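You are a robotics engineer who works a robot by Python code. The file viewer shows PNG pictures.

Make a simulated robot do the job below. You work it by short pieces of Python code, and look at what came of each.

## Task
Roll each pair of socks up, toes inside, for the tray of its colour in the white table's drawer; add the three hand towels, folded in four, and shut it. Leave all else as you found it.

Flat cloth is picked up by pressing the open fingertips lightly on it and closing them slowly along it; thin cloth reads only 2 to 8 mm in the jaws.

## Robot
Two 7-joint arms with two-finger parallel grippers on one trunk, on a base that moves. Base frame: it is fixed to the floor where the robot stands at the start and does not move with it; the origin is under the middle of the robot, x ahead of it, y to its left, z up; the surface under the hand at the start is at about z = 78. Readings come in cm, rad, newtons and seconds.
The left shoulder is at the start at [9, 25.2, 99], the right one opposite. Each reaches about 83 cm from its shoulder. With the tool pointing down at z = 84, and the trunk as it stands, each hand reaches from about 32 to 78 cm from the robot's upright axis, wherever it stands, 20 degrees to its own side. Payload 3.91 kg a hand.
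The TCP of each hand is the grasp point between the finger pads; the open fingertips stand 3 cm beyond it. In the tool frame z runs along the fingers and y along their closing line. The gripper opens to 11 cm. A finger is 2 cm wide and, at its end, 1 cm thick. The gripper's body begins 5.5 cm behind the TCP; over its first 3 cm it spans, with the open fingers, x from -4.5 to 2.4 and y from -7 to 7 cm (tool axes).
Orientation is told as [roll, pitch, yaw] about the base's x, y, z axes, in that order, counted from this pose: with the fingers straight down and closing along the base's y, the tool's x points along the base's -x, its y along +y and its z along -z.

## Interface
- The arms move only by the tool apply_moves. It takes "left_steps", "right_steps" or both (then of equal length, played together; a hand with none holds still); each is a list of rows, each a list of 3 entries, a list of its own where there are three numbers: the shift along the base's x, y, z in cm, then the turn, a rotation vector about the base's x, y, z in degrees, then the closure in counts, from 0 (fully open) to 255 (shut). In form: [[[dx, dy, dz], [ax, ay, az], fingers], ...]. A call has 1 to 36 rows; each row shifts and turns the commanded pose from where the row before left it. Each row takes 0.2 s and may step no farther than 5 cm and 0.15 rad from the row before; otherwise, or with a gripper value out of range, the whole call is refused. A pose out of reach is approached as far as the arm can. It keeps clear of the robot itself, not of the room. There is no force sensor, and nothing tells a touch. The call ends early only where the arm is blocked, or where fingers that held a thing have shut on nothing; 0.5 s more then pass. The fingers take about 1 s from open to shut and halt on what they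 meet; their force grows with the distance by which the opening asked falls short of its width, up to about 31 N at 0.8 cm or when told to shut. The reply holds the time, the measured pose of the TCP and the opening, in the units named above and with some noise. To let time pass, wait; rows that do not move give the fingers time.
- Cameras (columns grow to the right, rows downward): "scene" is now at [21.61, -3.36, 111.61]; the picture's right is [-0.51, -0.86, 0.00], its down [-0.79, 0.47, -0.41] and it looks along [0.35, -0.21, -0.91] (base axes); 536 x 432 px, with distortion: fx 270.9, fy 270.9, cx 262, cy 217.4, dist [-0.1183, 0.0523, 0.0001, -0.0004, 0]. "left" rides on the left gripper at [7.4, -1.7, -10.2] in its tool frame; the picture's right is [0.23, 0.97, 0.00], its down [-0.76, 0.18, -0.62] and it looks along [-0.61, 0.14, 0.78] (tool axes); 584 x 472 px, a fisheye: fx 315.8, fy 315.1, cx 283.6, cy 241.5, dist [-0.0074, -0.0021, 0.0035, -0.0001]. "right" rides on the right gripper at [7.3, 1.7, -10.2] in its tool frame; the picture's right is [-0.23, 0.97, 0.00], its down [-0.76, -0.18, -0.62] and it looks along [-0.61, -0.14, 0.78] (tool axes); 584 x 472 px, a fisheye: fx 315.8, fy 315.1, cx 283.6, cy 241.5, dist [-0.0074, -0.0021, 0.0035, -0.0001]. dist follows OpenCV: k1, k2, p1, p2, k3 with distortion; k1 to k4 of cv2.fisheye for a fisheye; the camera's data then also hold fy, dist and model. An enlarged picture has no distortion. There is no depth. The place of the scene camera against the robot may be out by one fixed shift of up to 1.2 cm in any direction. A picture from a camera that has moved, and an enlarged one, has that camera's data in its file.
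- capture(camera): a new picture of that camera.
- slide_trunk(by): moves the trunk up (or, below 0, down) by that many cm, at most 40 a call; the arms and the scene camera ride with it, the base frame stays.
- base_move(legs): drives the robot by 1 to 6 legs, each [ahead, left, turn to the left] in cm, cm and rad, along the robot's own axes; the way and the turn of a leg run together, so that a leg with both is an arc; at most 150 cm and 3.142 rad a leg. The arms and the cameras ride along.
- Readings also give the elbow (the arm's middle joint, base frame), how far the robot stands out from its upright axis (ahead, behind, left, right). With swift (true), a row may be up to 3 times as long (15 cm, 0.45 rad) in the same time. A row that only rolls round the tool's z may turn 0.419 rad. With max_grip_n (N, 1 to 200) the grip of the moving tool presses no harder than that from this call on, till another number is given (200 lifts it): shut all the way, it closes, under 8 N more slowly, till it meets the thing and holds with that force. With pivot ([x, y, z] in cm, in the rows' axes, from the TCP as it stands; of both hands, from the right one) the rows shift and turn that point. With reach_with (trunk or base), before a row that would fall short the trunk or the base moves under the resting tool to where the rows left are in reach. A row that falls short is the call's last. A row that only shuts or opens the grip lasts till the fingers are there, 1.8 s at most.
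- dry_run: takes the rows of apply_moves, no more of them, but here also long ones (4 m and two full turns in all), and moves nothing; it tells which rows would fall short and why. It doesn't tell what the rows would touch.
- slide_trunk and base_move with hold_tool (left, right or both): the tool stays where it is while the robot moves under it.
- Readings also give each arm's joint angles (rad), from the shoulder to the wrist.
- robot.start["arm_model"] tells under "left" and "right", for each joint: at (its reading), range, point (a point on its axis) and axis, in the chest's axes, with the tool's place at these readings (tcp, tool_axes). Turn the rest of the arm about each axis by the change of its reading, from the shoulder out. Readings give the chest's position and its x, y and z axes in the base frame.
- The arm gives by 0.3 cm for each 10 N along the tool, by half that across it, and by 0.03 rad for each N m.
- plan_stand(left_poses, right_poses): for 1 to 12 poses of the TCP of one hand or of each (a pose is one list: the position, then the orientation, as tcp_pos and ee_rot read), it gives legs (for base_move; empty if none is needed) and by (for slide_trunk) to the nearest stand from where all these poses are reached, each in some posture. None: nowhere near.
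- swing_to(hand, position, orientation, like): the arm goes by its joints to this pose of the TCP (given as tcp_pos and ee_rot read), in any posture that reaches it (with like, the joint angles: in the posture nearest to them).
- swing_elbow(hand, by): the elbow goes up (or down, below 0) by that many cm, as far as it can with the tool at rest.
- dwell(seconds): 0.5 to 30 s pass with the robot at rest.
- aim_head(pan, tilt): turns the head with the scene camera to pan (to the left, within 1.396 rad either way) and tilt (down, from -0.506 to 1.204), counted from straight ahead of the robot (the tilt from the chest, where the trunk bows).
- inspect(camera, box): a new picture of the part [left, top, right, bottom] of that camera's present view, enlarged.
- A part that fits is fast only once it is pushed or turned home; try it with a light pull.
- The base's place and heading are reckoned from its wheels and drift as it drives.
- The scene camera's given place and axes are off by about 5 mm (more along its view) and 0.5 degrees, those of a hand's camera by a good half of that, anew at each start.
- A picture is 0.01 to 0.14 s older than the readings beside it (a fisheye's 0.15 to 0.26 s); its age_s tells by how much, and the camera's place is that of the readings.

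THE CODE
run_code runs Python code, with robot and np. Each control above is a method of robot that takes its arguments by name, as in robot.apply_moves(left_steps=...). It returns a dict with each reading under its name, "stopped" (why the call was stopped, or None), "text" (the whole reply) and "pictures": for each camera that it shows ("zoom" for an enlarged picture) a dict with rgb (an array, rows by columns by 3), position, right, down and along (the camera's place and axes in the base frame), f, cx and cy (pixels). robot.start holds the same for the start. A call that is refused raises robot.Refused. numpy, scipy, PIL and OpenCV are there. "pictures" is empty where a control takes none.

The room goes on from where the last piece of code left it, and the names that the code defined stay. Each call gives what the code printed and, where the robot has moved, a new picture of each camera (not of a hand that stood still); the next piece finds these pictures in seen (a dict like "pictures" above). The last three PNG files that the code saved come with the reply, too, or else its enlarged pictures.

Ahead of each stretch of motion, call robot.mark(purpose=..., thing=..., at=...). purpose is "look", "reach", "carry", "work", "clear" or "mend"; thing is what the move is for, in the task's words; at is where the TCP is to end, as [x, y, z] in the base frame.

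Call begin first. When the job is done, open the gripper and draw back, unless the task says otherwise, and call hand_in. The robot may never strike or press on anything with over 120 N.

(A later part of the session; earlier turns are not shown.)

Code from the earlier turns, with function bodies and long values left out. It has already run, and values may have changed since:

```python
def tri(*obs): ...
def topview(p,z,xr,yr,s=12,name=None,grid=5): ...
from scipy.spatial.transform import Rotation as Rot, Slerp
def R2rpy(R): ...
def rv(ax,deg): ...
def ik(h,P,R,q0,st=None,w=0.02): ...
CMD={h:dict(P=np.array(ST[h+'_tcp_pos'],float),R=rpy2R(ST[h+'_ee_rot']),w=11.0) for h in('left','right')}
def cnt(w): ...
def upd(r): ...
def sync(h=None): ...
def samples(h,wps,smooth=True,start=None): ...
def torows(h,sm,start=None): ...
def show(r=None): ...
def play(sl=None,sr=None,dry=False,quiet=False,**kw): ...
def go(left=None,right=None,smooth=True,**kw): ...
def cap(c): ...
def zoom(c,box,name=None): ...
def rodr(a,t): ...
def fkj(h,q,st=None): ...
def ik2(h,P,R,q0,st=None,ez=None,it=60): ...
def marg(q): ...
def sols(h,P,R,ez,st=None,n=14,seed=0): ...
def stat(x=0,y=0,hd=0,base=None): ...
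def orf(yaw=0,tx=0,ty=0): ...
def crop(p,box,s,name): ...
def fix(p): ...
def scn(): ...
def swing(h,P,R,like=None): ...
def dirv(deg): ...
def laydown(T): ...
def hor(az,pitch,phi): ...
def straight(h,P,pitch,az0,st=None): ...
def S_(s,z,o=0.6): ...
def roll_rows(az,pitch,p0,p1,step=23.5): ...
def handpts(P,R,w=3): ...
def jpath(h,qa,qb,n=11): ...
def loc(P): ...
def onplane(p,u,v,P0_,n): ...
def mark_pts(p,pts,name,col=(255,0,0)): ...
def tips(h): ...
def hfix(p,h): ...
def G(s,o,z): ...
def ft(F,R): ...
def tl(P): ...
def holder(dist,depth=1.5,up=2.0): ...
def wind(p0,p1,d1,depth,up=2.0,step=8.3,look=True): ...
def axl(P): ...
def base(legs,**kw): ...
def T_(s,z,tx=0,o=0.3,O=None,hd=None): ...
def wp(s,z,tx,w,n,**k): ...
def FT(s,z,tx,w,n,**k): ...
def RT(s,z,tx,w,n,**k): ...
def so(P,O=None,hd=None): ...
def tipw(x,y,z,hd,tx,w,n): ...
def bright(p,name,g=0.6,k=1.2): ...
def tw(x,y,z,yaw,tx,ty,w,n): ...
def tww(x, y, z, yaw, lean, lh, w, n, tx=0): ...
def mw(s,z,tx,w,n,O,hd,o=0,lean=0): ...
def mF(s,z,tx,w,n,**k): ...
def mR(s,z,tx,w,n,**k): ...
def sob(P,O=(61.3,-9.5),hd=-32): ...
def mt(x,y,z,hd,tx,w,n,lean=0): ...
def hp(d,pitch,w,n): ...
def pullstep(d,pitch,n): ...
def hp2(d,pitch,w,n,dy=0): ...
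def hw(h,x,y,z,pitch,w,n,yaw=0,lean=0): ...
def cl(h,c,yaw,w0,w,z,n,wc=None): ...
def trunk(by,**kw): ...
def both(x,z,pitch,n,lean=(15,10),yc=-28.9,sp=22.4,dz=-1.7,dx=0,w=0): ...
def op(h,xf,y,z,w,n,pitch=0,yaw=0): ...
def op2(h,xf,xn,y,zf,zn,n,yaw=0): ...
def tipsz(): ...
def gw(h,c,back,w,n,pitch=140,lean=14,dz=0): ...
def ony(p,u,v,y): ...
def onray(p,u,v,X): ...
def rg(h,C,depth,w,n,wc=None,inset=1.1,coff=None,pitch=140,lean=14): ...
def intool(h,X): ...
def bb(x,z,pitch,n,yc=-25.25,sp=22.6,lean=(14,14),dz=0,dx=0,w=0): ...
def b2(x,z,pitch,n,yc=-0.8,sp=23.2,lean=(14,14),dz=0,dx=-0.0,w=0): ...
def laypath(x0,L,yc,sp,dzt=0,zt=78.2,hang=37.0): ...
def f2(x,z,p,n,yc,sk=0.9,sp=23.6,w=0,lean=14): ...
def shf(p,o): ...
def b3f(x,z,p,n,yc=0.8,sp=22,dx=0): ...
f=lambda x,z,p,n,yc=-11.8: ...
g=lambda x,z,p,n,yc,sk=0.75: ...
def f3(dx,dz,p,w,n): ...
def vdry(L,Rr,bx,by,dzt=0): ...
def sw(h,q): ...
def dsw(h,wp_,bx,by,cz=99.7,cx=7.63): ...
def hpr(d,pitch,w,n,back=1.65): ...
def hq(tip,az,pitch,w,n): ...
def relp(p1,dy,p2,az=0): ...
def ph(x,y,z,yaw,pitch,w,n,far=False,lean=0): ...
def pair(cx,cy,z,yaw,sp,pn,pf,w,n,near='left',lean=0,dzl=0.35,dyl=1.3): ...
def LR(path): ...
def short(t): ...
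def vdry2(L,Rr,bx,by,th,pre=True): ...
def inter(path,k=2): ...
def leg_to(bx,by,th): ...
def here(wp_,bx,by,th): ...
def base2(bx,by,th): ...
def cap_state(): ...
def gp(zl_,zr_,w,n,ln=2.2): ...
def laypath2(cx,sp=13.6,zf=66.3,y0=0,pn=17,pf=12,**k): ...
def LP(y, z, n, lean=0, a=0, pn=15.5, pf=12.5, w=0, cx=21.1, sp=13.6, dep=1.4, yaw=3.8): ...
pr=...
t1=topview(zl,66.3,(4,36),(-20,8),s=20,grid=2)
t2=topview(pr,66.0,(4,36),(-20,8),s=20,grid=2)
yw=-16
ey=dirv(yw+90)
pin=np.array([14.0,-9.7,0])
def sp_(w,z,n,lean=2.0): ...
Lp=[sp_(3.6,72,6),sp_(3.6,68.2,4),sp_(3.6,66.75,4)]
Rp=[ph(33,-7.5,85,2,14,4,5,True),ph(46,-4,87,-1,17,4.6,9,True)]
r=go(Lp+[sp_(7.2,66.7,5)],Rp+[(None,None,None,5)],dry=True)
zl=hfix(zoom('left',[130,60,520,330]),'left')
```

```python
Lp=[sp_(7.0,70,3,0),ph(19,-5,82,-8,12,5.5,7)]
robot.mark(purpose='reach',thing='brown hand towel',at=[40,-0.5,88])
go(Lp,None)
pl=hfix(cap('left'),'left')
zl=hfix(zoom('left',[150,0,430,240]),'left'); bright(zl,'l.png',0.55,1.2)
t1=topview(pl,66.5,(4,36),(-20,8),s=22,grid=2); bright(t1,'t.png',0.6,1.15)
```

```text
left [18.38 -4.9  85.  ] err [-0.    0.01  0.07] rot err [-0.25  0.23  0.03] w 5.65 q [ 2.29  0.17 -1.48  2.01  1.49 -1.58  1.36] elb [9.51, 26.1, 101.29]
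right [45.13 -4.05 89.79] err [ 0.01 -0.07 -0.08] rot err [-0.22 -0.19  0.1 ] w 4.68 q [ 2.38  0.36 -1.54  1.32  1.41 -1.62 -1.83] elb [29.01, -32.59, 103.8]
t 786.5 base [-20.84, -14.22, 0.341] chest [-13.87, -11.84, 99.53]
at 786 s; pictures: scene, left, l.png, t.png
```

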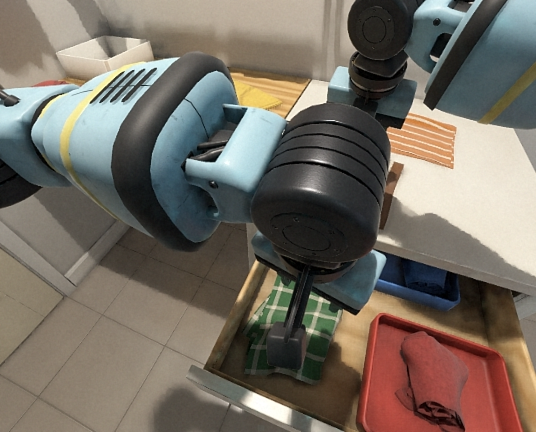

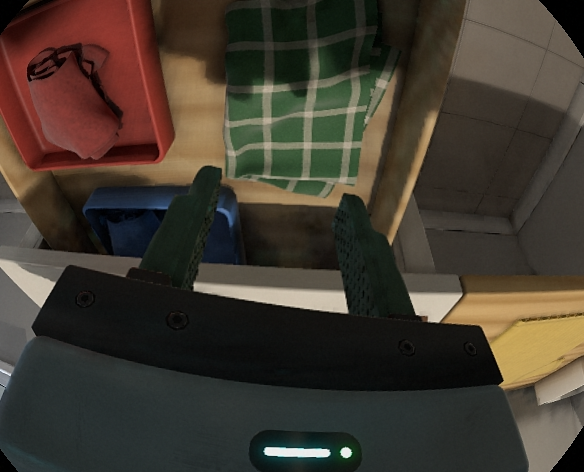

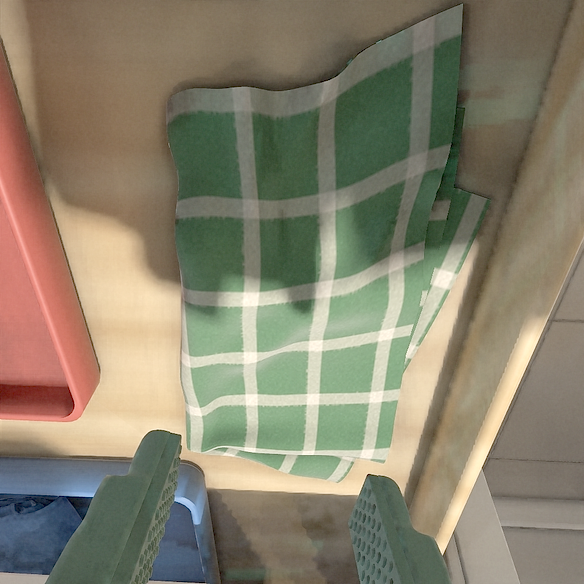

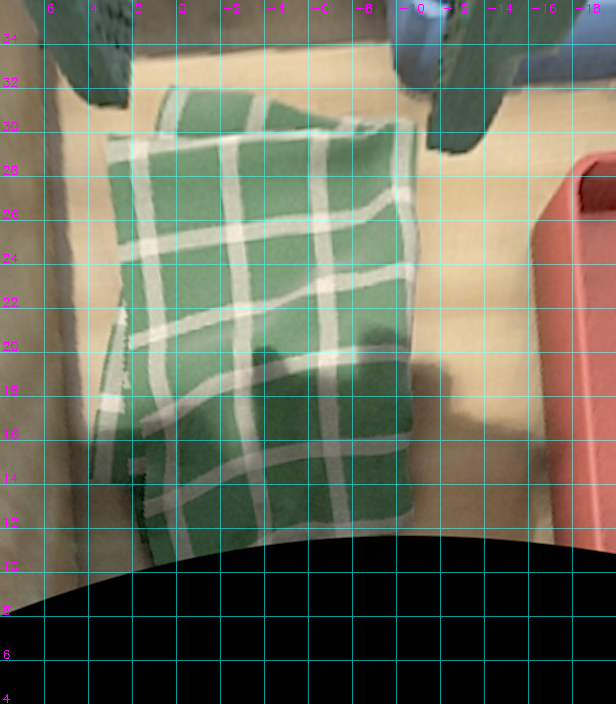

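```python
pr0=hfix(cap('right'),'right')
Lp=[ph(30,-2.5,85.5,-5,19,5,6),ph(40.5,-0.3,84.5,-2,24,4.8,6)]
Rp=[ph(53,-2.6,86.5,-2,19,4.8,6,True),ph(55.8,-1.8,84.5,-2,18,4.8,6,True)]
r=go(Lp,Rp,dry=True)
if 'short' not in r['text']:
    go(Lp,Rp); tipsz()
    pl=hfix(cap('left'),'left'); pr=hfix(cap('right'),'right')
    bright(topview(pl,78.5,(34,62),(-18,16),s=24,grid=2),'t1.png',0.7,1.1)
    bright(topview(pr0,78.1,(34,62),(-18,16),s=24,grid=2),'t0.png',0.8,1.05)
    bright(topview(pr,78.1,(34,62),(-18,16),s=24,grid=2),'t2.png',0.8,1.05)
```

```text
left rows 12 max step 2.06 max deg 1.27
right rows 12 max step 1.48 max deg 0.37
every row is in reach
left [39.29 -0.27 87.21] err [ 0.01 -0.01 -0.03] rot err [0.01 0.28 0.11] w 4.75 q [ 2.29  0.05 -1.5   1.31  1.31 -1.4   0.9 ] elb [10.79, 22.5, 101.51]
right [54.77 -1.75 87.3 ] err [-0.1   0.02 -0.05] rot err [-0.28 -0.1   0.1 ] w 4.68 q [ 2.31  0.07 -1.54  0.61  1.35 -1.49 -2.23] elb [27.2, -23.2, 102.0]
t 789.4 base [-20.84, -14.22, 0.341] chest [-13.94, -11.85, 99.73]
left [40.57  2.06 84.46] [40.42 -2.68 84.46]
right [55.62 -4.13 84.46] [55.78  0.54 84.44]
at 789 s; pictures: scene, right, left, t1.png, t0.png, t2.png
```

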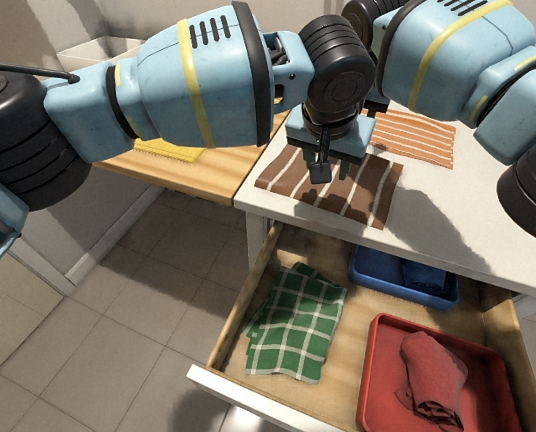

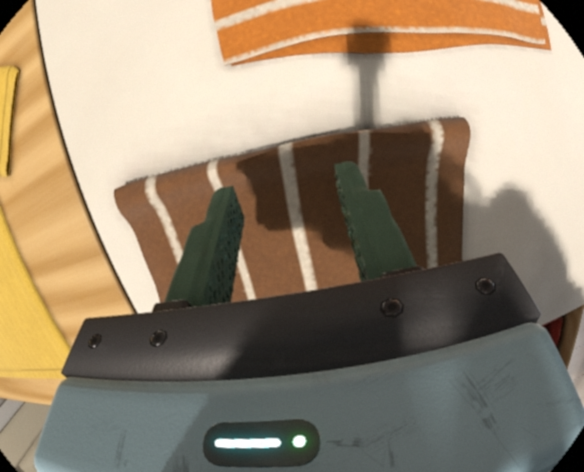

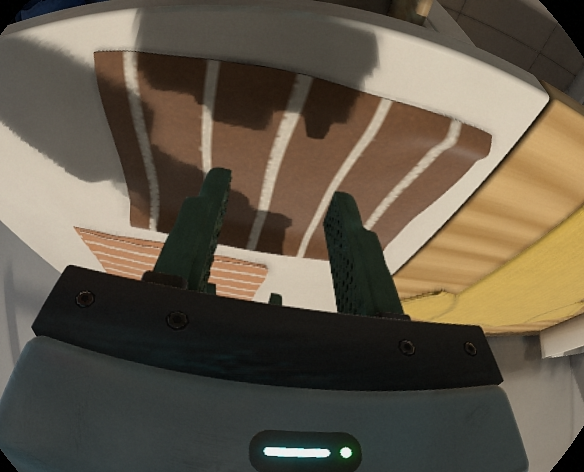

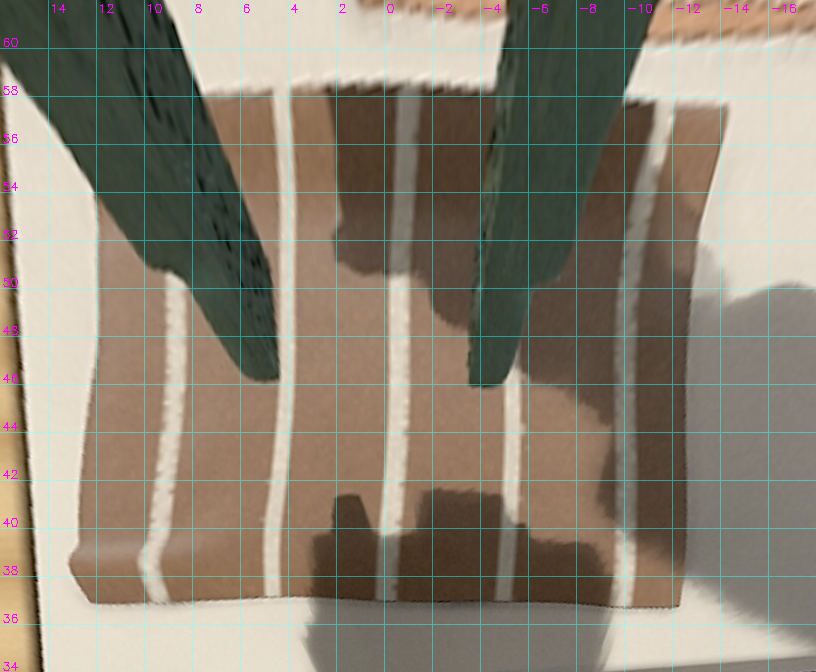

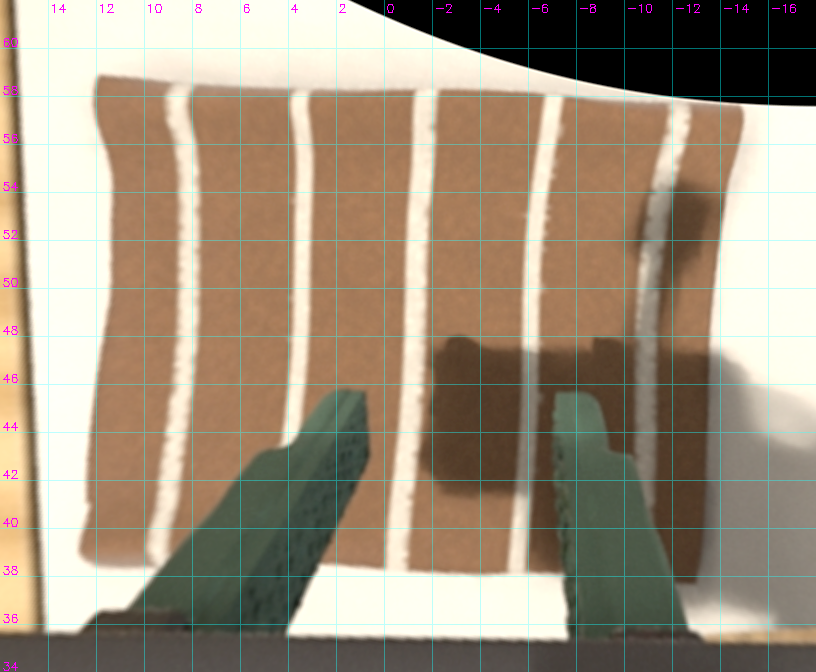

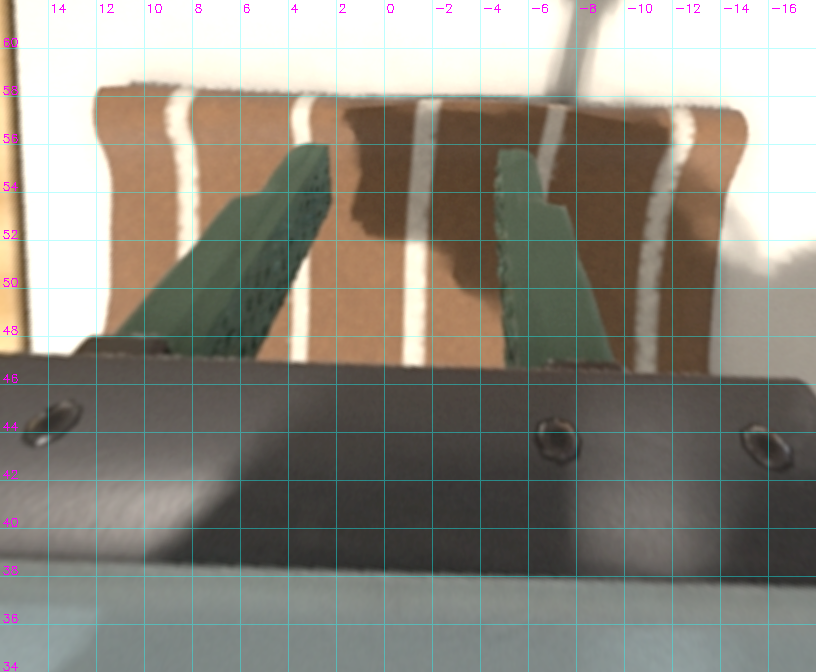

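```python
def bp(zl_,zr_,w,n,ll=0,lr=0): return ph(41.8,0.0,zl_,-2.5,22,w,n,lean=ll),ph(55.6,-1.45,zr_,-2.5,18,w,n,True,lean=lr)
path=[bp(80.3,80,4.8,4),bp(78.47,77.78,4.8,4)]
r=go(*LR(path+[bp(78.4,77.7,0,3),bp(92.6,92.2,0,6)]),dry=True)
if 'short' not in r['text']:
    robot.mark(purpose='reach',thing='brown hand towel',at=[float(v) for v in path[-1][0][0]])
    go(*LR(path)); tipsz()
    zl=hfix(zoom('left',[150,60,420,280]),'left'); bright(zl,'l.png',0.6,1.1)
```

```text
left rows 17 max step 3.8 max deg 0.52
right rows 17 max step 3.88 max deg 0.13
every row is in reach
left [40.66  0.   81.35] err [-0.02 -0.05  0.1 ] rot err [ 0.21 -0.13  0.07] w 4.75 q [ 2.19  0.02 -1.54  1.23  1.26 -1.34  0.85] elb [11.21, 21.51, 98.09]
right [54.64 -1.42 80.88] err [-0.03 -0.01  0.25] rot err [ 0.21 -0.23  0.19] w 4.66 q [ 2.21  0.09 -1.54  0.65  1.29 -1.4  -2.17] elb [27.5, -23.59, 98.49]
t 791.2 base [-20.84, -14.22, 0.341] chest [-13.98, -11.86, 99.74]
left [41.89  2.34 78.58] [41.69 -2.41 78.56]
right [55.48 -3.78 78.02] [55.67  0.88 78.04]
at 791 s; pictures: scene, right, left, l.png
```

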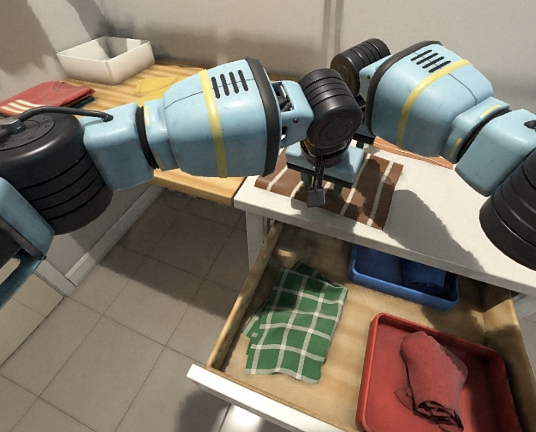

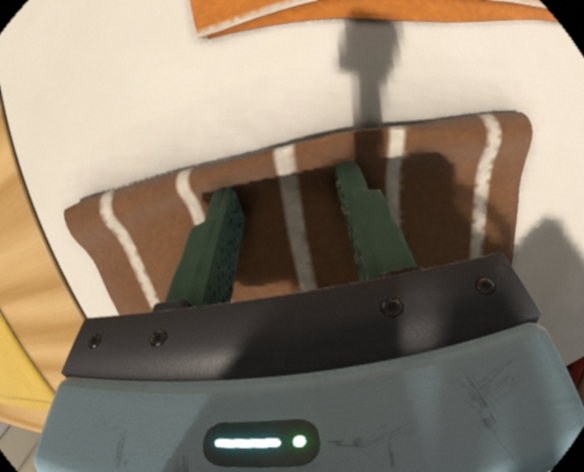

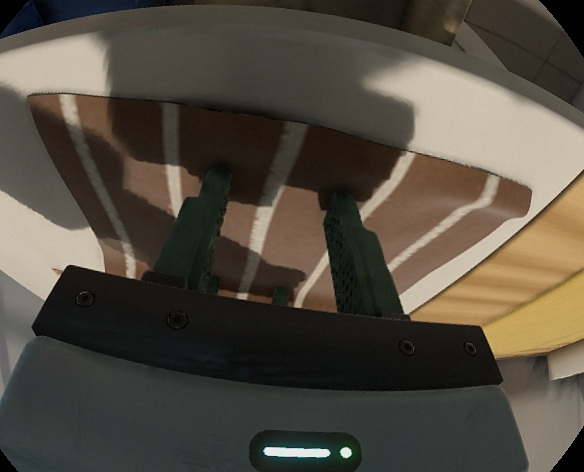

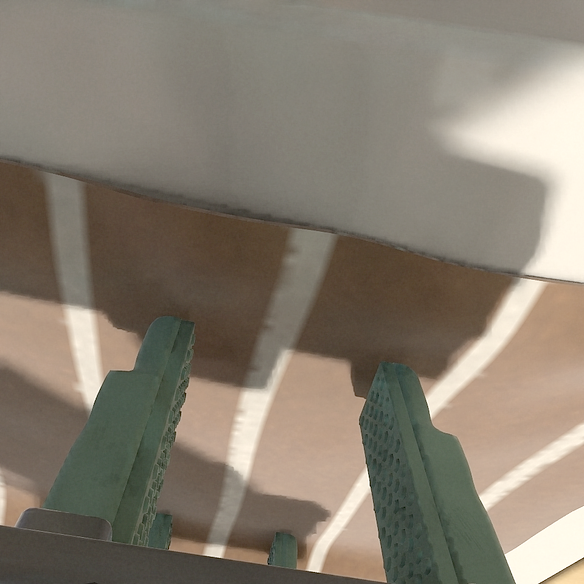

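```python
robot.mark(purpose='work',thing='brown hand towel',at=[40.7,0,81.2])
go(*LR([bp(78.25,77.76,4.8,1),bp(78.25,77.76,0,12),bp(78.25,77.76,0,2)]),smooth=False); tipsz()
zl=hfix(zoom('left',[150,60,420,280]),'left'); bright(zl,'l.png',0.55,1.2)
zr=hfix(zoom('right',[150,60,420,280]),'right'); bright(zr,'r.png',0.7,1.1)
```

```text
left [40.61  0.02 81.33] err [-0.07 -0.03  0.3 ] rot err [ 0.1  -0.12  0.02] w 0.88 q [ 2.21  0.03 -1.55  1.23  1.28 -1.33  0.85] elb [11.3, 21.7, 98.4]
right [54.61 -1.47 80.9 ] err [-0.06 -0.06  0.29] rot err [ 0.2  -0.4  -0.33] w 0.81 q [ 2.23  0.09 -1.61  0.67  1.35 -1.39 -2.15] elb [27.7, -23.8, 98.91]
t 801.5 base [-20.84, -14.22, 0.341] chest [-13.94, -11.86, 99.43]
left [41.76  0.42 78.55] [41.72 -0.46 78.55]
right [55.54 -1.91 78.05] [55.58 -1.1  78.05]
at 802 s; pictures: scene, right, left, l.png, r.png
```

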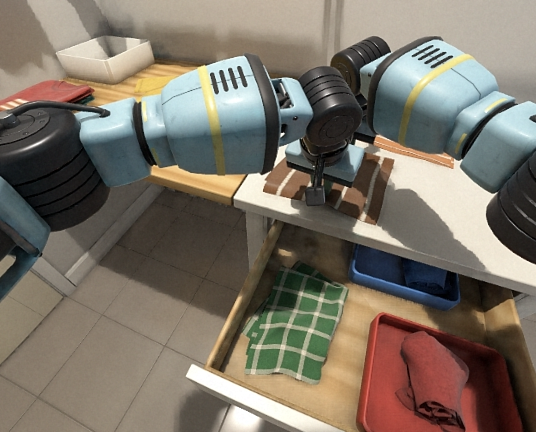

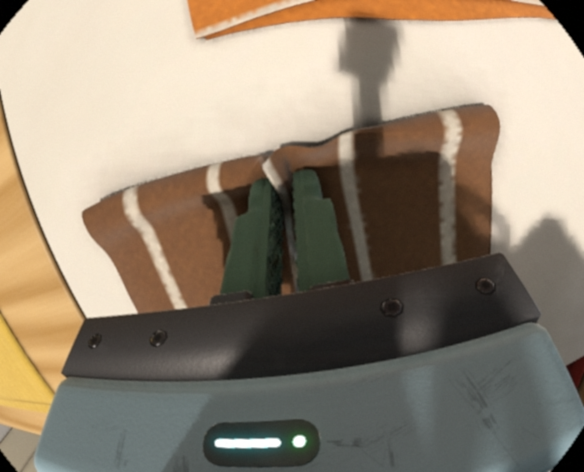

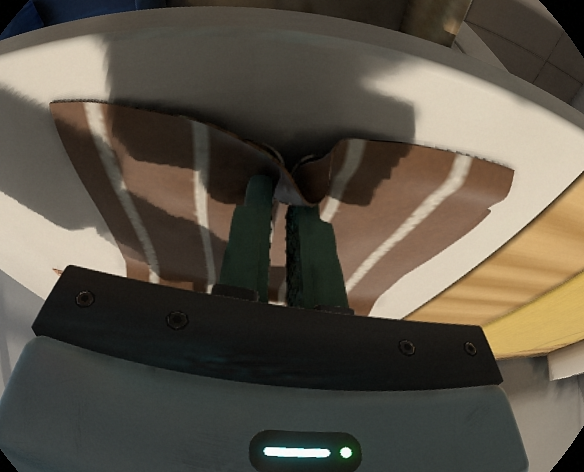

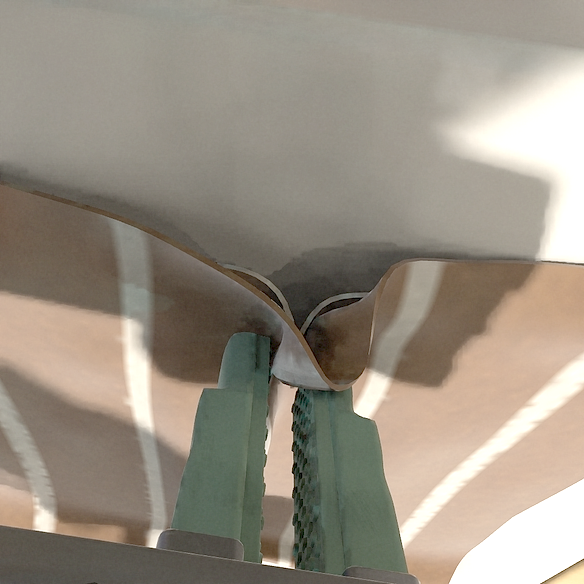

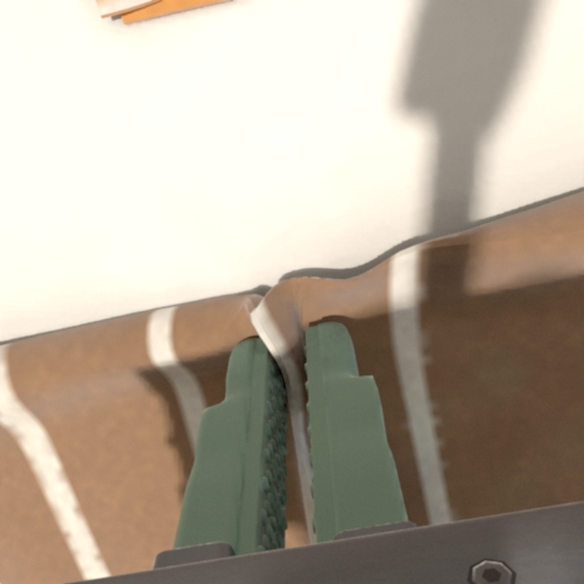

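```python
def LB(y,z,n,lean=0,pn=15.5,pf=12.5,w=0,cx=21.2,sp=13.8,yaw=3.8,dyl=0.85,dzl=0.45):
    return pair(cx-0.07*y,y,z,yaw,sp,pn,pf,w,n,lean=lean,dzl=dzl,dyl=dyl)
PB=lambda x,y,z,yaw,pn,pf,n:pair(x,y,z,yaw,13.8,pn,pf,0,n,dzl=0.45,dyl=0.85)
up=[PB(48.7,-1.15,82,-2.5,22,18,4),PB(48.0,-1.0,90.5,-2.5,21.5,17.5,7),PB(44,0,92,-1.5,20.5,16.5,4)]
over=[PB(33,4.5,92,1.5,18,14.5,6),LB(10.5,90.5,7,pn=16.5,pf=13),LB(12.5,81,7),LB(8.7,77.5,4),LB(4,76.7,4),LB(-0.5,75.6,4,3)]
down=[LB(-5.3,73,5,8),LB(-8.3,69.8,5,12),LB(-9.2,68,3,12)]
r=go(*LR(up+over+down),dry=True)
if 'short' not in r['text']:
    robot.mark(purpose='work',thing='brown hand towel',at=[float(v) for v in up[-1][0][0]])
    go(*LR(up)); tipsz()
    z=fix(zoom('scene',[235,90,435,260])); bright(z,'s.png',0.7,1.1)
```

```text
left rows 60 max step 2.54 max deg 1.0
right rows 60 max step 2.58 max deg 1.0
every row is in reach
left [36.06  1.05 95.28] err [ 0.01 -0.01  0.02] rot err [-0.16 -0.01 -0.05] w 0.86 q [ 2.43  0.1  -1.41  1.36  1.46 -1.57  0.89] elb [9.61, 23.81, 105.81]
right [49.97 -0.21 94.82] err [-0.08 -0.05 -0.06] rot err [-0.01 -0.23  0.09] w 0.77 q [ 2.45  0.1  -1.54  0.78  1.45 -1.64 -2.11] elb [26.81, -24.38, 106.32]
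t 805.0 base [-20.84, -14.22, 0.341] chest [-13.85, -11.85, 99.43]
left [37.12  1.44 92.47] [37.1   0.58 92.47]
right [50.82 -0.62 91.95] [50.84  0.15 91.95]
at 805 s; pictures: scene, right, left, s.png
```

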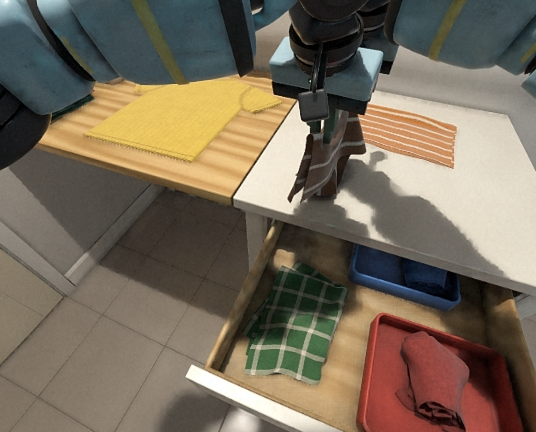

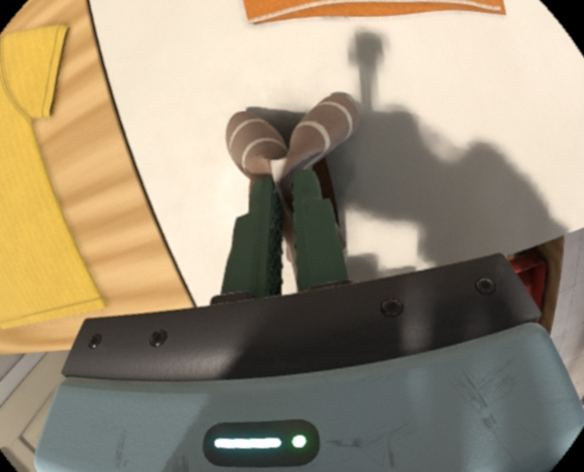

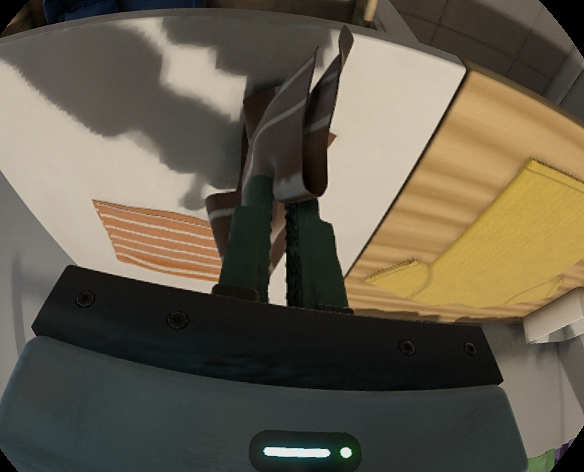

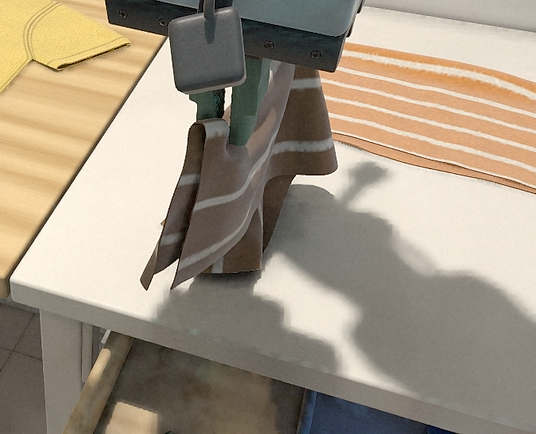

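```python
zl=hfix(zoom('left',[190,10,380,250]),'left'); bright(zl,'l.png',0.55,1.2)
z=fix(zoom('scene',[275,105,375,215])); bright(z,'s.png',0.55,1.2)
zr=hfix(zoom('right',[200,70,380,270]),'right'); bright(zr,'r.png',0.6,1.15)
```

```text
at 806 s; pictures: l.png, s.png, r.png
```

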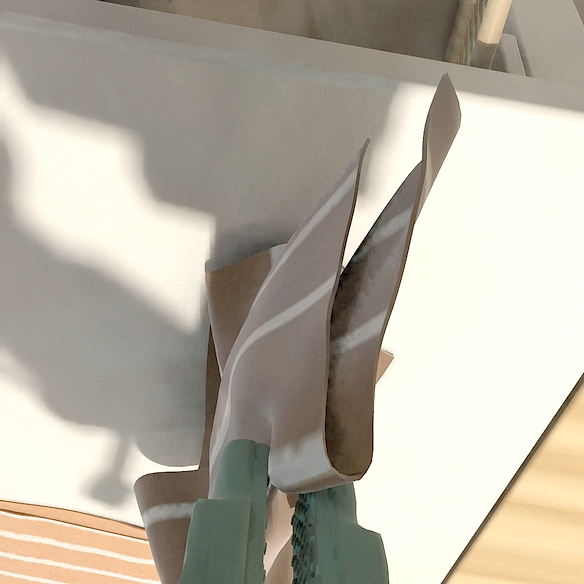

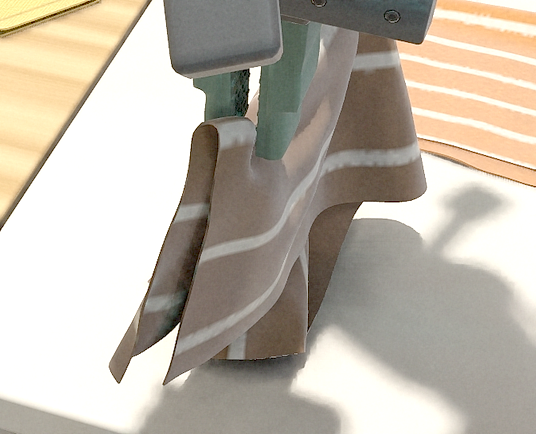

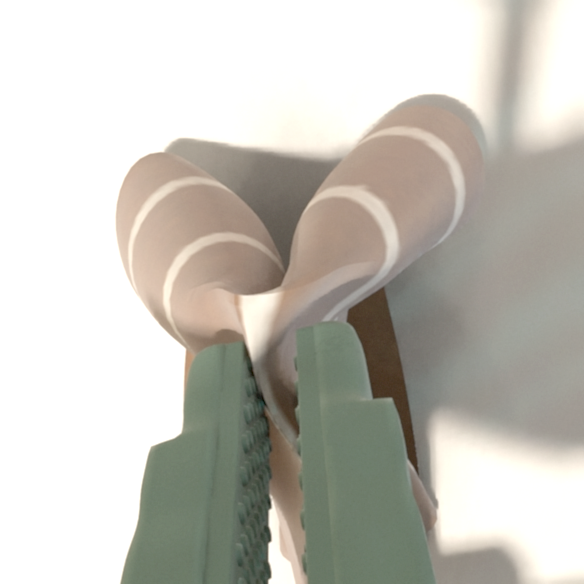

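```python
L0=dict(CMD['left']); R0_=dict(CMD['right'])
tipR=R0_['P']+3*R0_['R'][:,2]
def tilt(a,far,n,yaw=0,w=0):
    Q=rv([0,0,1],yaw)@rv(dirv(88.5),-a); far=np.array(far,float)
    return ((far+Q@(L0['P']-tipR),Q@L0['R'],w,n),(far+Q@(R0_['P']-tipR),Q@R0_['R'],w,n))
for far,yaw in [((50,0,113),0),((50,0,113),15),((47,2,113),20),((52,4,112),20),((46,5,112),25)]:
    far=np.array(far)
    path=[tilt(20,tipR*0.65+far*0.35,5,yaw*0.3),tilt(55,tipR*0.25+far*0.75,7,yaw*0.7),tilt(92,far,8,yaw)]
    print(far,yaw,path[-1][0][0].round(1),path[-1][1][0].round(1)); r=go(*LR(path),dry=True)
```

```text
[ 50   0 113] 0 [47.3  0.9 98. ] [ 47.2   0.1 112. ]
left rows 20 max step 1.29 max deg 5.0
right rows 20 max step 1.54 max deg 5.0
every row is in reach
[ 50   0 113] 15 [47.1  0.2 98. ] [ 47.2  -0.7 112. ]
left rows 20 max step 1.29 max deg 5.07
right rows 20 max step 1.54 max deg 5.07
every row is in reach
[ 47   2 113] 20 [44.1  1.9 98. ] [ 44.3   1.1 112. ]
left rows 20 max step 1.26 max deg 5.12
right rows 20 max step 1.6 max deg 5.12
every row is in reach
[ 52   4 112] 20 [49.1  3.9 97. ] [ 49.3   3.1 111. ]
left rows 20 max step 1.35 max deg 5.12
right rows 20 max step 1.47 max deg 5.12
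every row is in reach
[ 46   5 112] 25 [43.1  4.7 97. ] [ 43.4   3.9 111. ]
left rows 20 max step 1.28 max deg 5.19
right rows 20 max step 1.59 max deg 5.19
every row is in reach
at 806 s; pictures: scene
```

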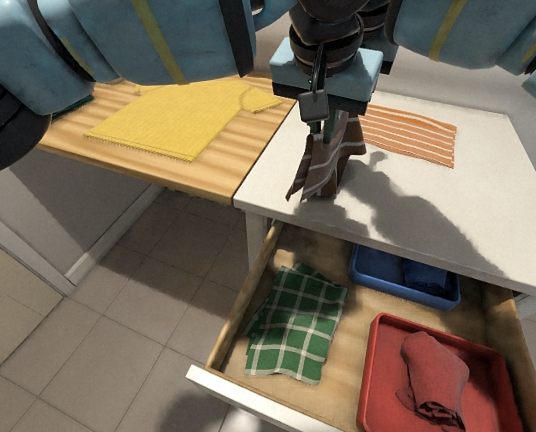

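```python
far=np.array([50,0,113.]); yaw=0
path=[tilt(20,tipR*0.65+far*0.35,5),tilt(55,tipR*0.25+far*0.75,7),tilt(92,far,8)]
robot.mark(purpose='mend',thing='brown hand towel',at=[float(v) for v in path[-1][0][0]])
go(*LR(path)); tipsz()
pl=hfix(cap('left'),'left'); pr=hfix(cap('right'),'right'); ps=scn()
zl=hfix(zoom('left',[150,0,430,270]),'left'); bright(zl,'l.png',0.6,1.15)
zr=hfix(zoom('right',[150,0,430,270]),'right'); bright(zr,'r.png',0.6,1.15)
```

```text
left [47.28  0.8  98.04] err [-0.   -0.12  0.02] rot err [ 0.04  0.11 -0.05] w 0.86 q [ 2.09  0.13 -1.64  1.43 -0.63 -1.04  1.94] elb [9.9, 24.7, 94.09]
right [ 47.05   0.1  111.94] err [-0.11  0.03 -0.11] rot err [-0.07 -0.28 -0.02] w 0.77 q [ 2.69  0.23 -1.97  1.59  0.16 -1.66 -1.32] elb [25.9, -29.39, 112.51]
t 810.8 base [-20.84, -14.22, 0.341] chest [-13.85, -11.87, 99.52]
left [50.06  1.15 99.18] [50.04  0.29 99.18]
right [ 49.88  -0.36 112.91] [ 49.9    0.41 112.91]
at 812 s; pictures: scene, right, left, l.png, r.png
```

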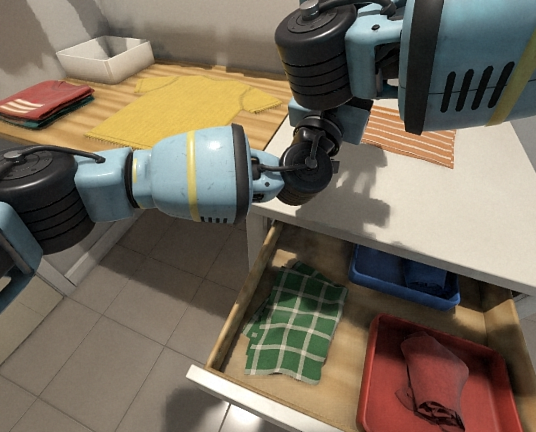

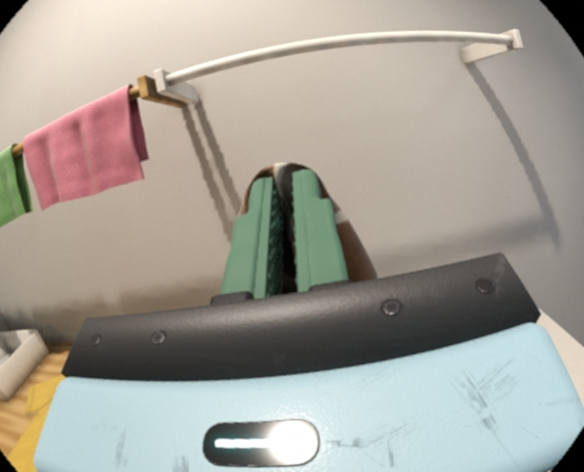

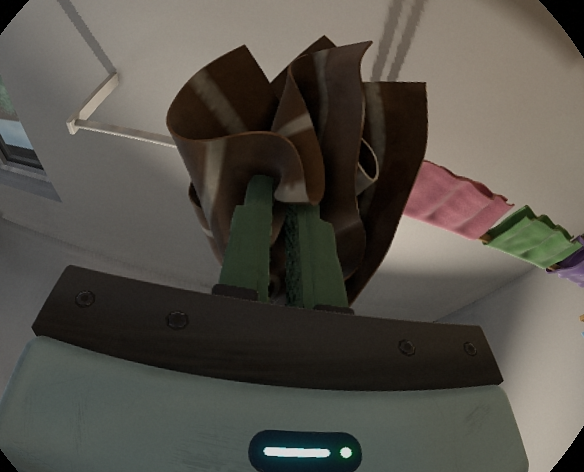

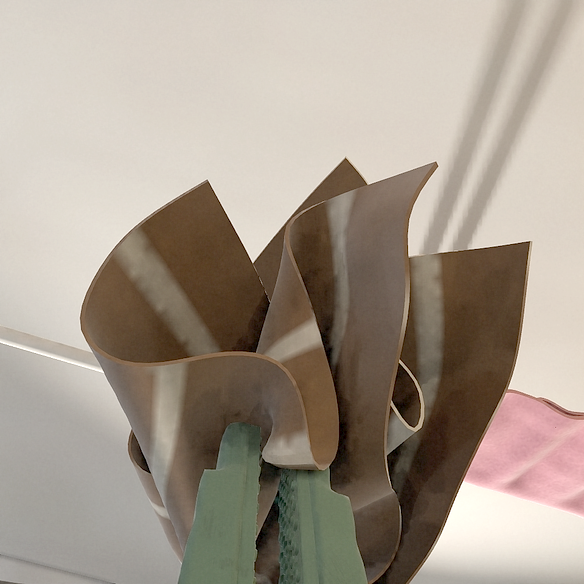

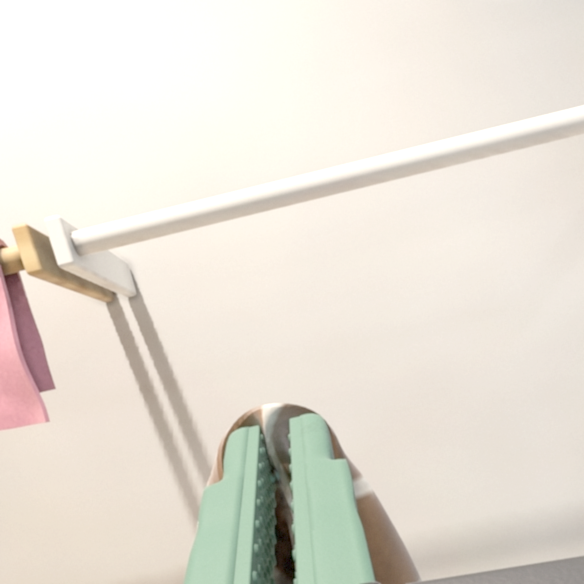

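```python
zl2=hfix(zoom('left',[235,160,335,260]),'left'); bright(zl2,'l.png',0.5,1.2)
zr2=hfix(zoom('right',[235,150,335,250]),'right'); bright(zr2,'r.png',0.6,1.1)
```

```text
at 812 s; pictures: l.png, r.png
```

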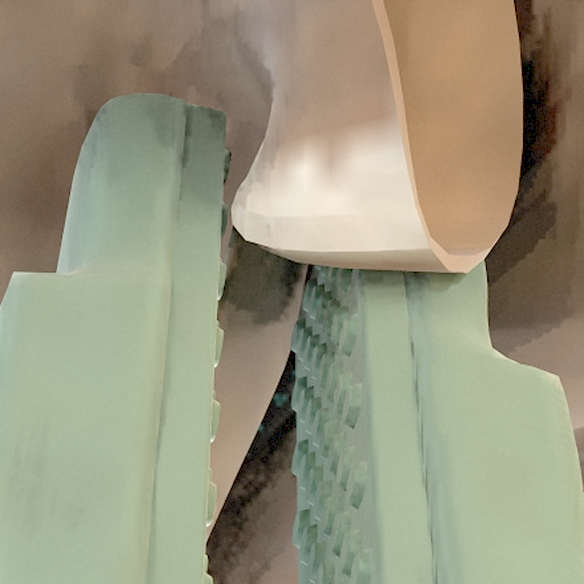

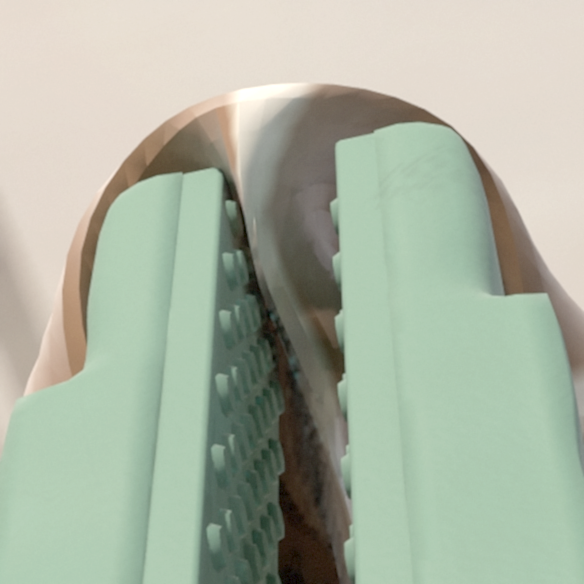

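```python
Rc=dict(CMD['right']); Lc=dict(CMD['left'])
Lp=[(Lc['P'],Lc['R'],3.0,3),(Lc['P']+np.array([-5,1.5,-2]),Lc['R'],3.4,4),hw('left',43.5,7,100,132,3.4,14,0,10)]
Rp=[(Rc['P'],Rc['R'],0,5),(Rc['P']+np.array([0,0,14.5]),Rc['R'],0,12),(None,None,0,4)]
r=go(Lp,Rp,dry=True)
if 'short' not in r['text']:
    robot.mark(purpose='mend',thing='brown hand towel',at=[float(v) for v in Lp[-1][0]])
    go(Lp,Rp); tipsz()
    upd(robot.aim_head(pan=-0.1,tilt=0.4))
    ps=scn(); pl=hfix(cap('left'),'left'); bright(pl,'l.png',0.6,1.15)
```

```text
left rows 21 max step 1.91 max deg 6.74
right rows 21 max step 1.8 max deg 0.0
every row is in reach
left [41.32  7.55 97.94] err [ 0.02  0.03 -0.08] rot err [-0.03 -0.04 -0.06] w 3.37 q [ 2.33  0.26 -2.14  1.55 -0.95 -1.38  0.87] elb [7.92, 29.3, 100.5]
right [ 47.14   0.09 126.55] err [-0.02  0.02  0.  ] rot err [-0.07  0.01 -0.02] w 0.77 q [ 2.69  0.22 -1.57  1.37  0.13 -1.5  -1.75] elb [25.4, -29.28, 113.52]
t 817.4 base [-20.84, -14.22, 0.341] chest [-13.84, -11.85, 99.51]
left [ 42.39   7.03 101.17] [44.64  7.03 98.67]
right [ 49.97  -0.37 127.5 ] [ 49.99   0.4  127.5 ]
at 819 s; pictures: scene, right, left, l.png
```

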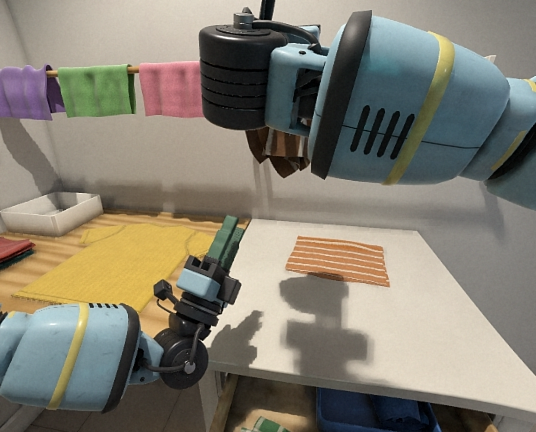

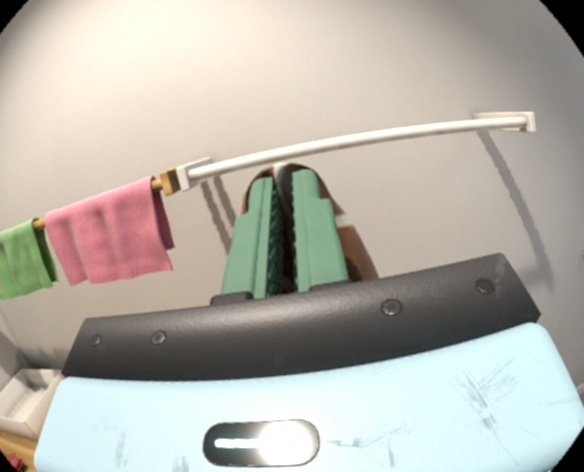

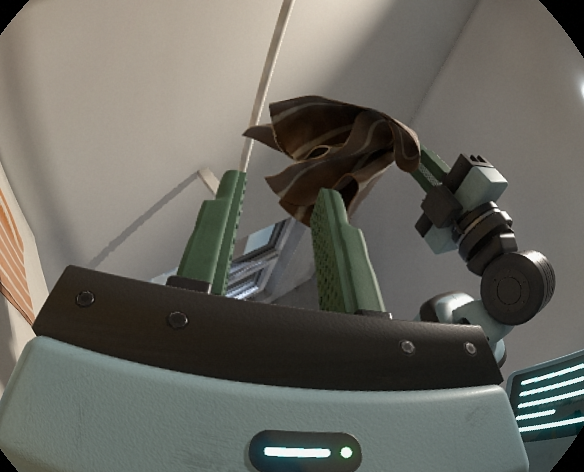

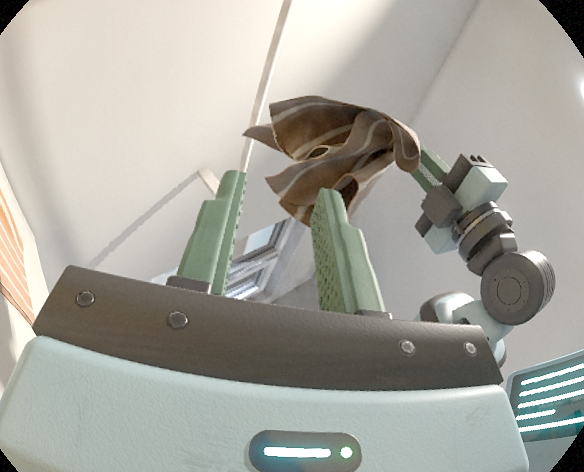

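```python
zl=hfix(zoom('left',[230,70,420,250]),'left'); bright(zl,'l.png',0.55,1.2)
z=fix(zoom('scene',[232,115,322,190])); bright(z,'s.png',0.55,1.2)
```

```text
at 819 s; pictures: l.png, s.png
```

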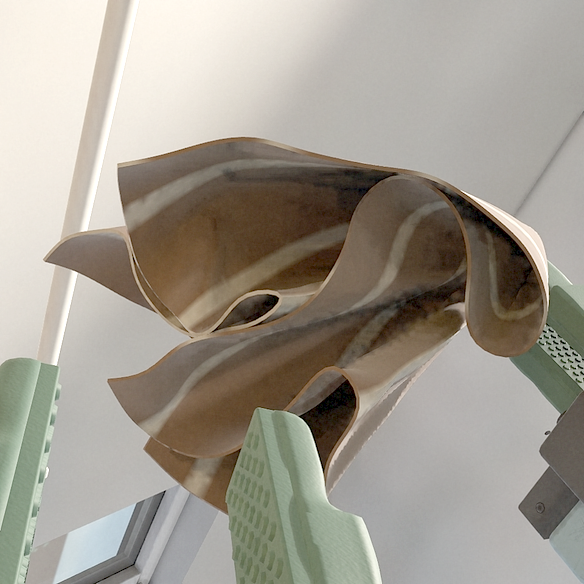

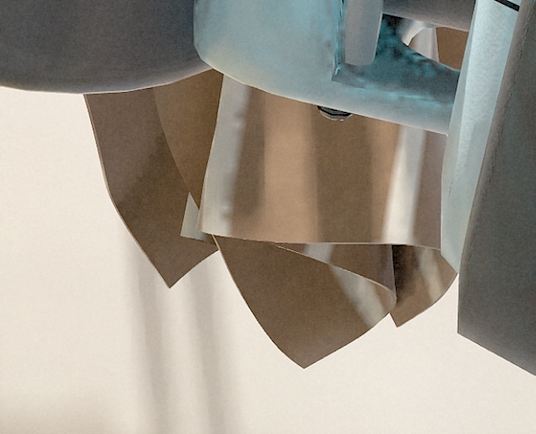

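```python
Lt=np.array([42.39,7.03,101.17])+0.8*np.array([-0.67,0,0.74]); oL=Lt-onray(ps,231,216,Lt); print(oL.round(2))
zc=shf(z,oL)
for i,a_ in enumerate([(118,165),(44,260),(108,380),(143,445)]):
    for j,b_ in enumerate([(170,288),(304,368),(397,327),(180,236),(200,232)]):
        X,e=tri((zl,*a_),(zc,*b_))
        if e[0]<0.6: print('P%d Q%d'%(i+1,j+1),X.round(1),e)
print(zl['position'],zc['position'])
```

```text
[-0.12  0.18 -0.1 ]
P1 Q1 [ 54.3   5.7 107.6] [0.24, 0.24]
P1 Q4 [ 55.4   5.3 108.9] [0.16, 0.16]
P1 Q5 [ 55.8   4.9 109.2] [0.07, 0.07]
P3 Q2 [ 51.1   0.5 106. ] [0.2, 0.2]
P4 Q2 [ 48.9  -0.2 106.3] [0.22, 0.22]
P4 Q3 [ 50.3  -2.4 107.7] [0.23, 0.23]
[36.   16.79 90.94] [  4.95  -7.24 118.16]
at 819 s; pictures: none, as the robot has not moved
```

```python
def match(pa,polyA,pb,ptsB):
    A=np.array(polyA,float); A=np.concatenate([np.linspace(A[i],A[i+1],25) for i in range(len(A)-1)]); out=[]
    for b_ in ptsB:
        res=[tri((pa,*a_),(pb,*b_)) for a_ in A]; k=int(np.argmin([r[1][0] for r in res])); out.append(res[k][0]); print(b_,A[k].round(0),res[k][0].round(1),res[k][1])
    return out
print('hem'); match(zl,[(108,380),(140,372),(165,355),(190,340),(250,333),(300,308)],zc,[(304,368),(275,342),(248,302),(228,262),(215,238)])
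print('side'); match(zl,[(108,380),(125,415),(150,440),(190,456),(235,452),(250,425)],zc,[(335,352),(365,333),(390,312)]);
```

```text
hem
(304, 368) [108. 380.] [ 51.1   0.5 106. ] [0.2, 0.2]
(275, 342) [137. 373.] [ 50.5   1.2 106.8] [0.01, 0.01]
(248, 302) [179. 347.] [ 50.2   2.  108.1] [0.0, 0.0]
(228, 262) [225. 336.] [ 49.6   2.5 109.4] [0.0, 0.0]
(215, 238) [254. 331.] [ 49.2   2.8 110.2] [0.0, 0.0]
side
(335, 352) [147. 437.] [ 49.5  -0.8 106.9] [0.04, 0.04]
(365, 333) [150. 440.] [ 49.9  -1.6 107.5] [0.12, 0.12]
(390, 312) [147. 437.] [ 50.5  -2.2 108. ] [0.14, 0.14]
at 819 s; pictures: none, as the robot has not moved
```

```python
def Rzx(zv,xv):
    zv=np.array(zv,float);zv/=np.linalg.norm(zv);xv=np.array(xv,float);xv-=zv*(xv@zv);xv/=np.linalg.norm(xv);return np.stack([xv,np.cross(zv,xv),zv],1)
G=np.array([50.0,-0.3,108.0])
for fw in (0.15,0.3):
    RA=Rzx([fw,-0.63,0.76],[0,-0.77,-0.64])
    print(np.degrees(Rot.from_matrix(CMD['left']['R'].T@RA).as_rotvec()).round(0))
    Lp=[(ft(G-6*RA[:,2],RA),RA,3.4,22),(ft(G,RA),RA,3.4,5)]
    r=go(Lp,None,dry=True)
    print([ (np.round(q,2)) for q in sols('left',Lp[1][0],RA,97)])
```

```text
[  36.  -49. -146.]
left rows 27 max step 1.48 max deg 7.2
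left hand would fall short: row 13, 14, 15, 16, 17, 18, 19, 20, 21, 22 (row 13: joint 7 at its end (1 is at the shoulder); short by 0.2 cm and 0.07 rad; no clear posture reaches the last pose from here; it does with the base 10.0 cm ahead and 0.0 to the left; it does with the tool turned by [0.0, 0.401, 0.332] rad about the base axes; with reach_with the robot looks for a place from which the rows are in reach)
[]
[  33.  -38. -148.]
left rows 27 max step 1.46 max deg 7.11
left hand would fall short: row 14, 15, 16, 17, 18, 19, 20, 21, 22 (row 14: joint 7 at its end (1 is at the shoulder); short by 0.2 cm and 0.052 rad; the last pose is in reach with the trunk moved by -5.0 cm; with reach_with the robot looks for a place from which the rows are in reach)
[]
at 819 s; pictures: scene
```

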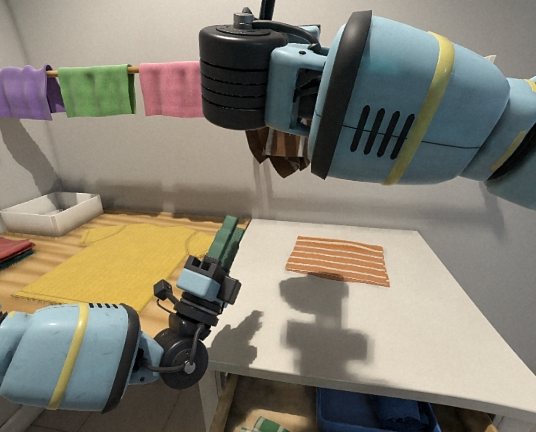

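```python
Rc=dict(CMD['right']); tR=Rc['P']+3*Rc['R'][:,2]
Q=rv([0,0,1],62); R2=Q@Rc['R']
Rp=[(ft([50.5,1.5,127.5],R2),R2,0,13)]
r=go(None,Rp,dry=True)
if 'short' not in r['text']:
    go(None,Rp); r=robot.dwell(seconds=1.5); upd(r)
    ps=scn(); pl=hfix(cap('left'),'left')
    zl=hfix(zoom('left',[210,50,430,260]),'left'); bright(zl,'l.png',0.55,1.2)
    z=fix(zoom('scene',[205,90,335,225])); bright(z,'s.png',0.55,1.2)
```

```text
right rows 13 max step 0.17 max deg 4.77
every row is in reach
left [41.3   7.53 97.95] err [-0.    0.01 -0.07] rot err [-0.15 -0.03 -0.06] w 3.37 q [ 2.33  0.26 -2.14  1.55 -0.95 -1.38  0.87] elb [7.9, 29.3, 100.59]
right [ 49.1   -0.98 126.52] err [ 0.   -0.   -0.03] rot err [ 0.11  0.2  -0.28] w 0.77 q [ 2.6   0.63 -1.5   1.41  0.38 -0.13 -1.72] elb [26.81, -42.2, 109.5]
t 822.0 base [-20.84, -14.22, 0.341] chest [-13.85, -11.86, 99.51]
at 824 s; pictures: scene, right, l.png, s.png
```

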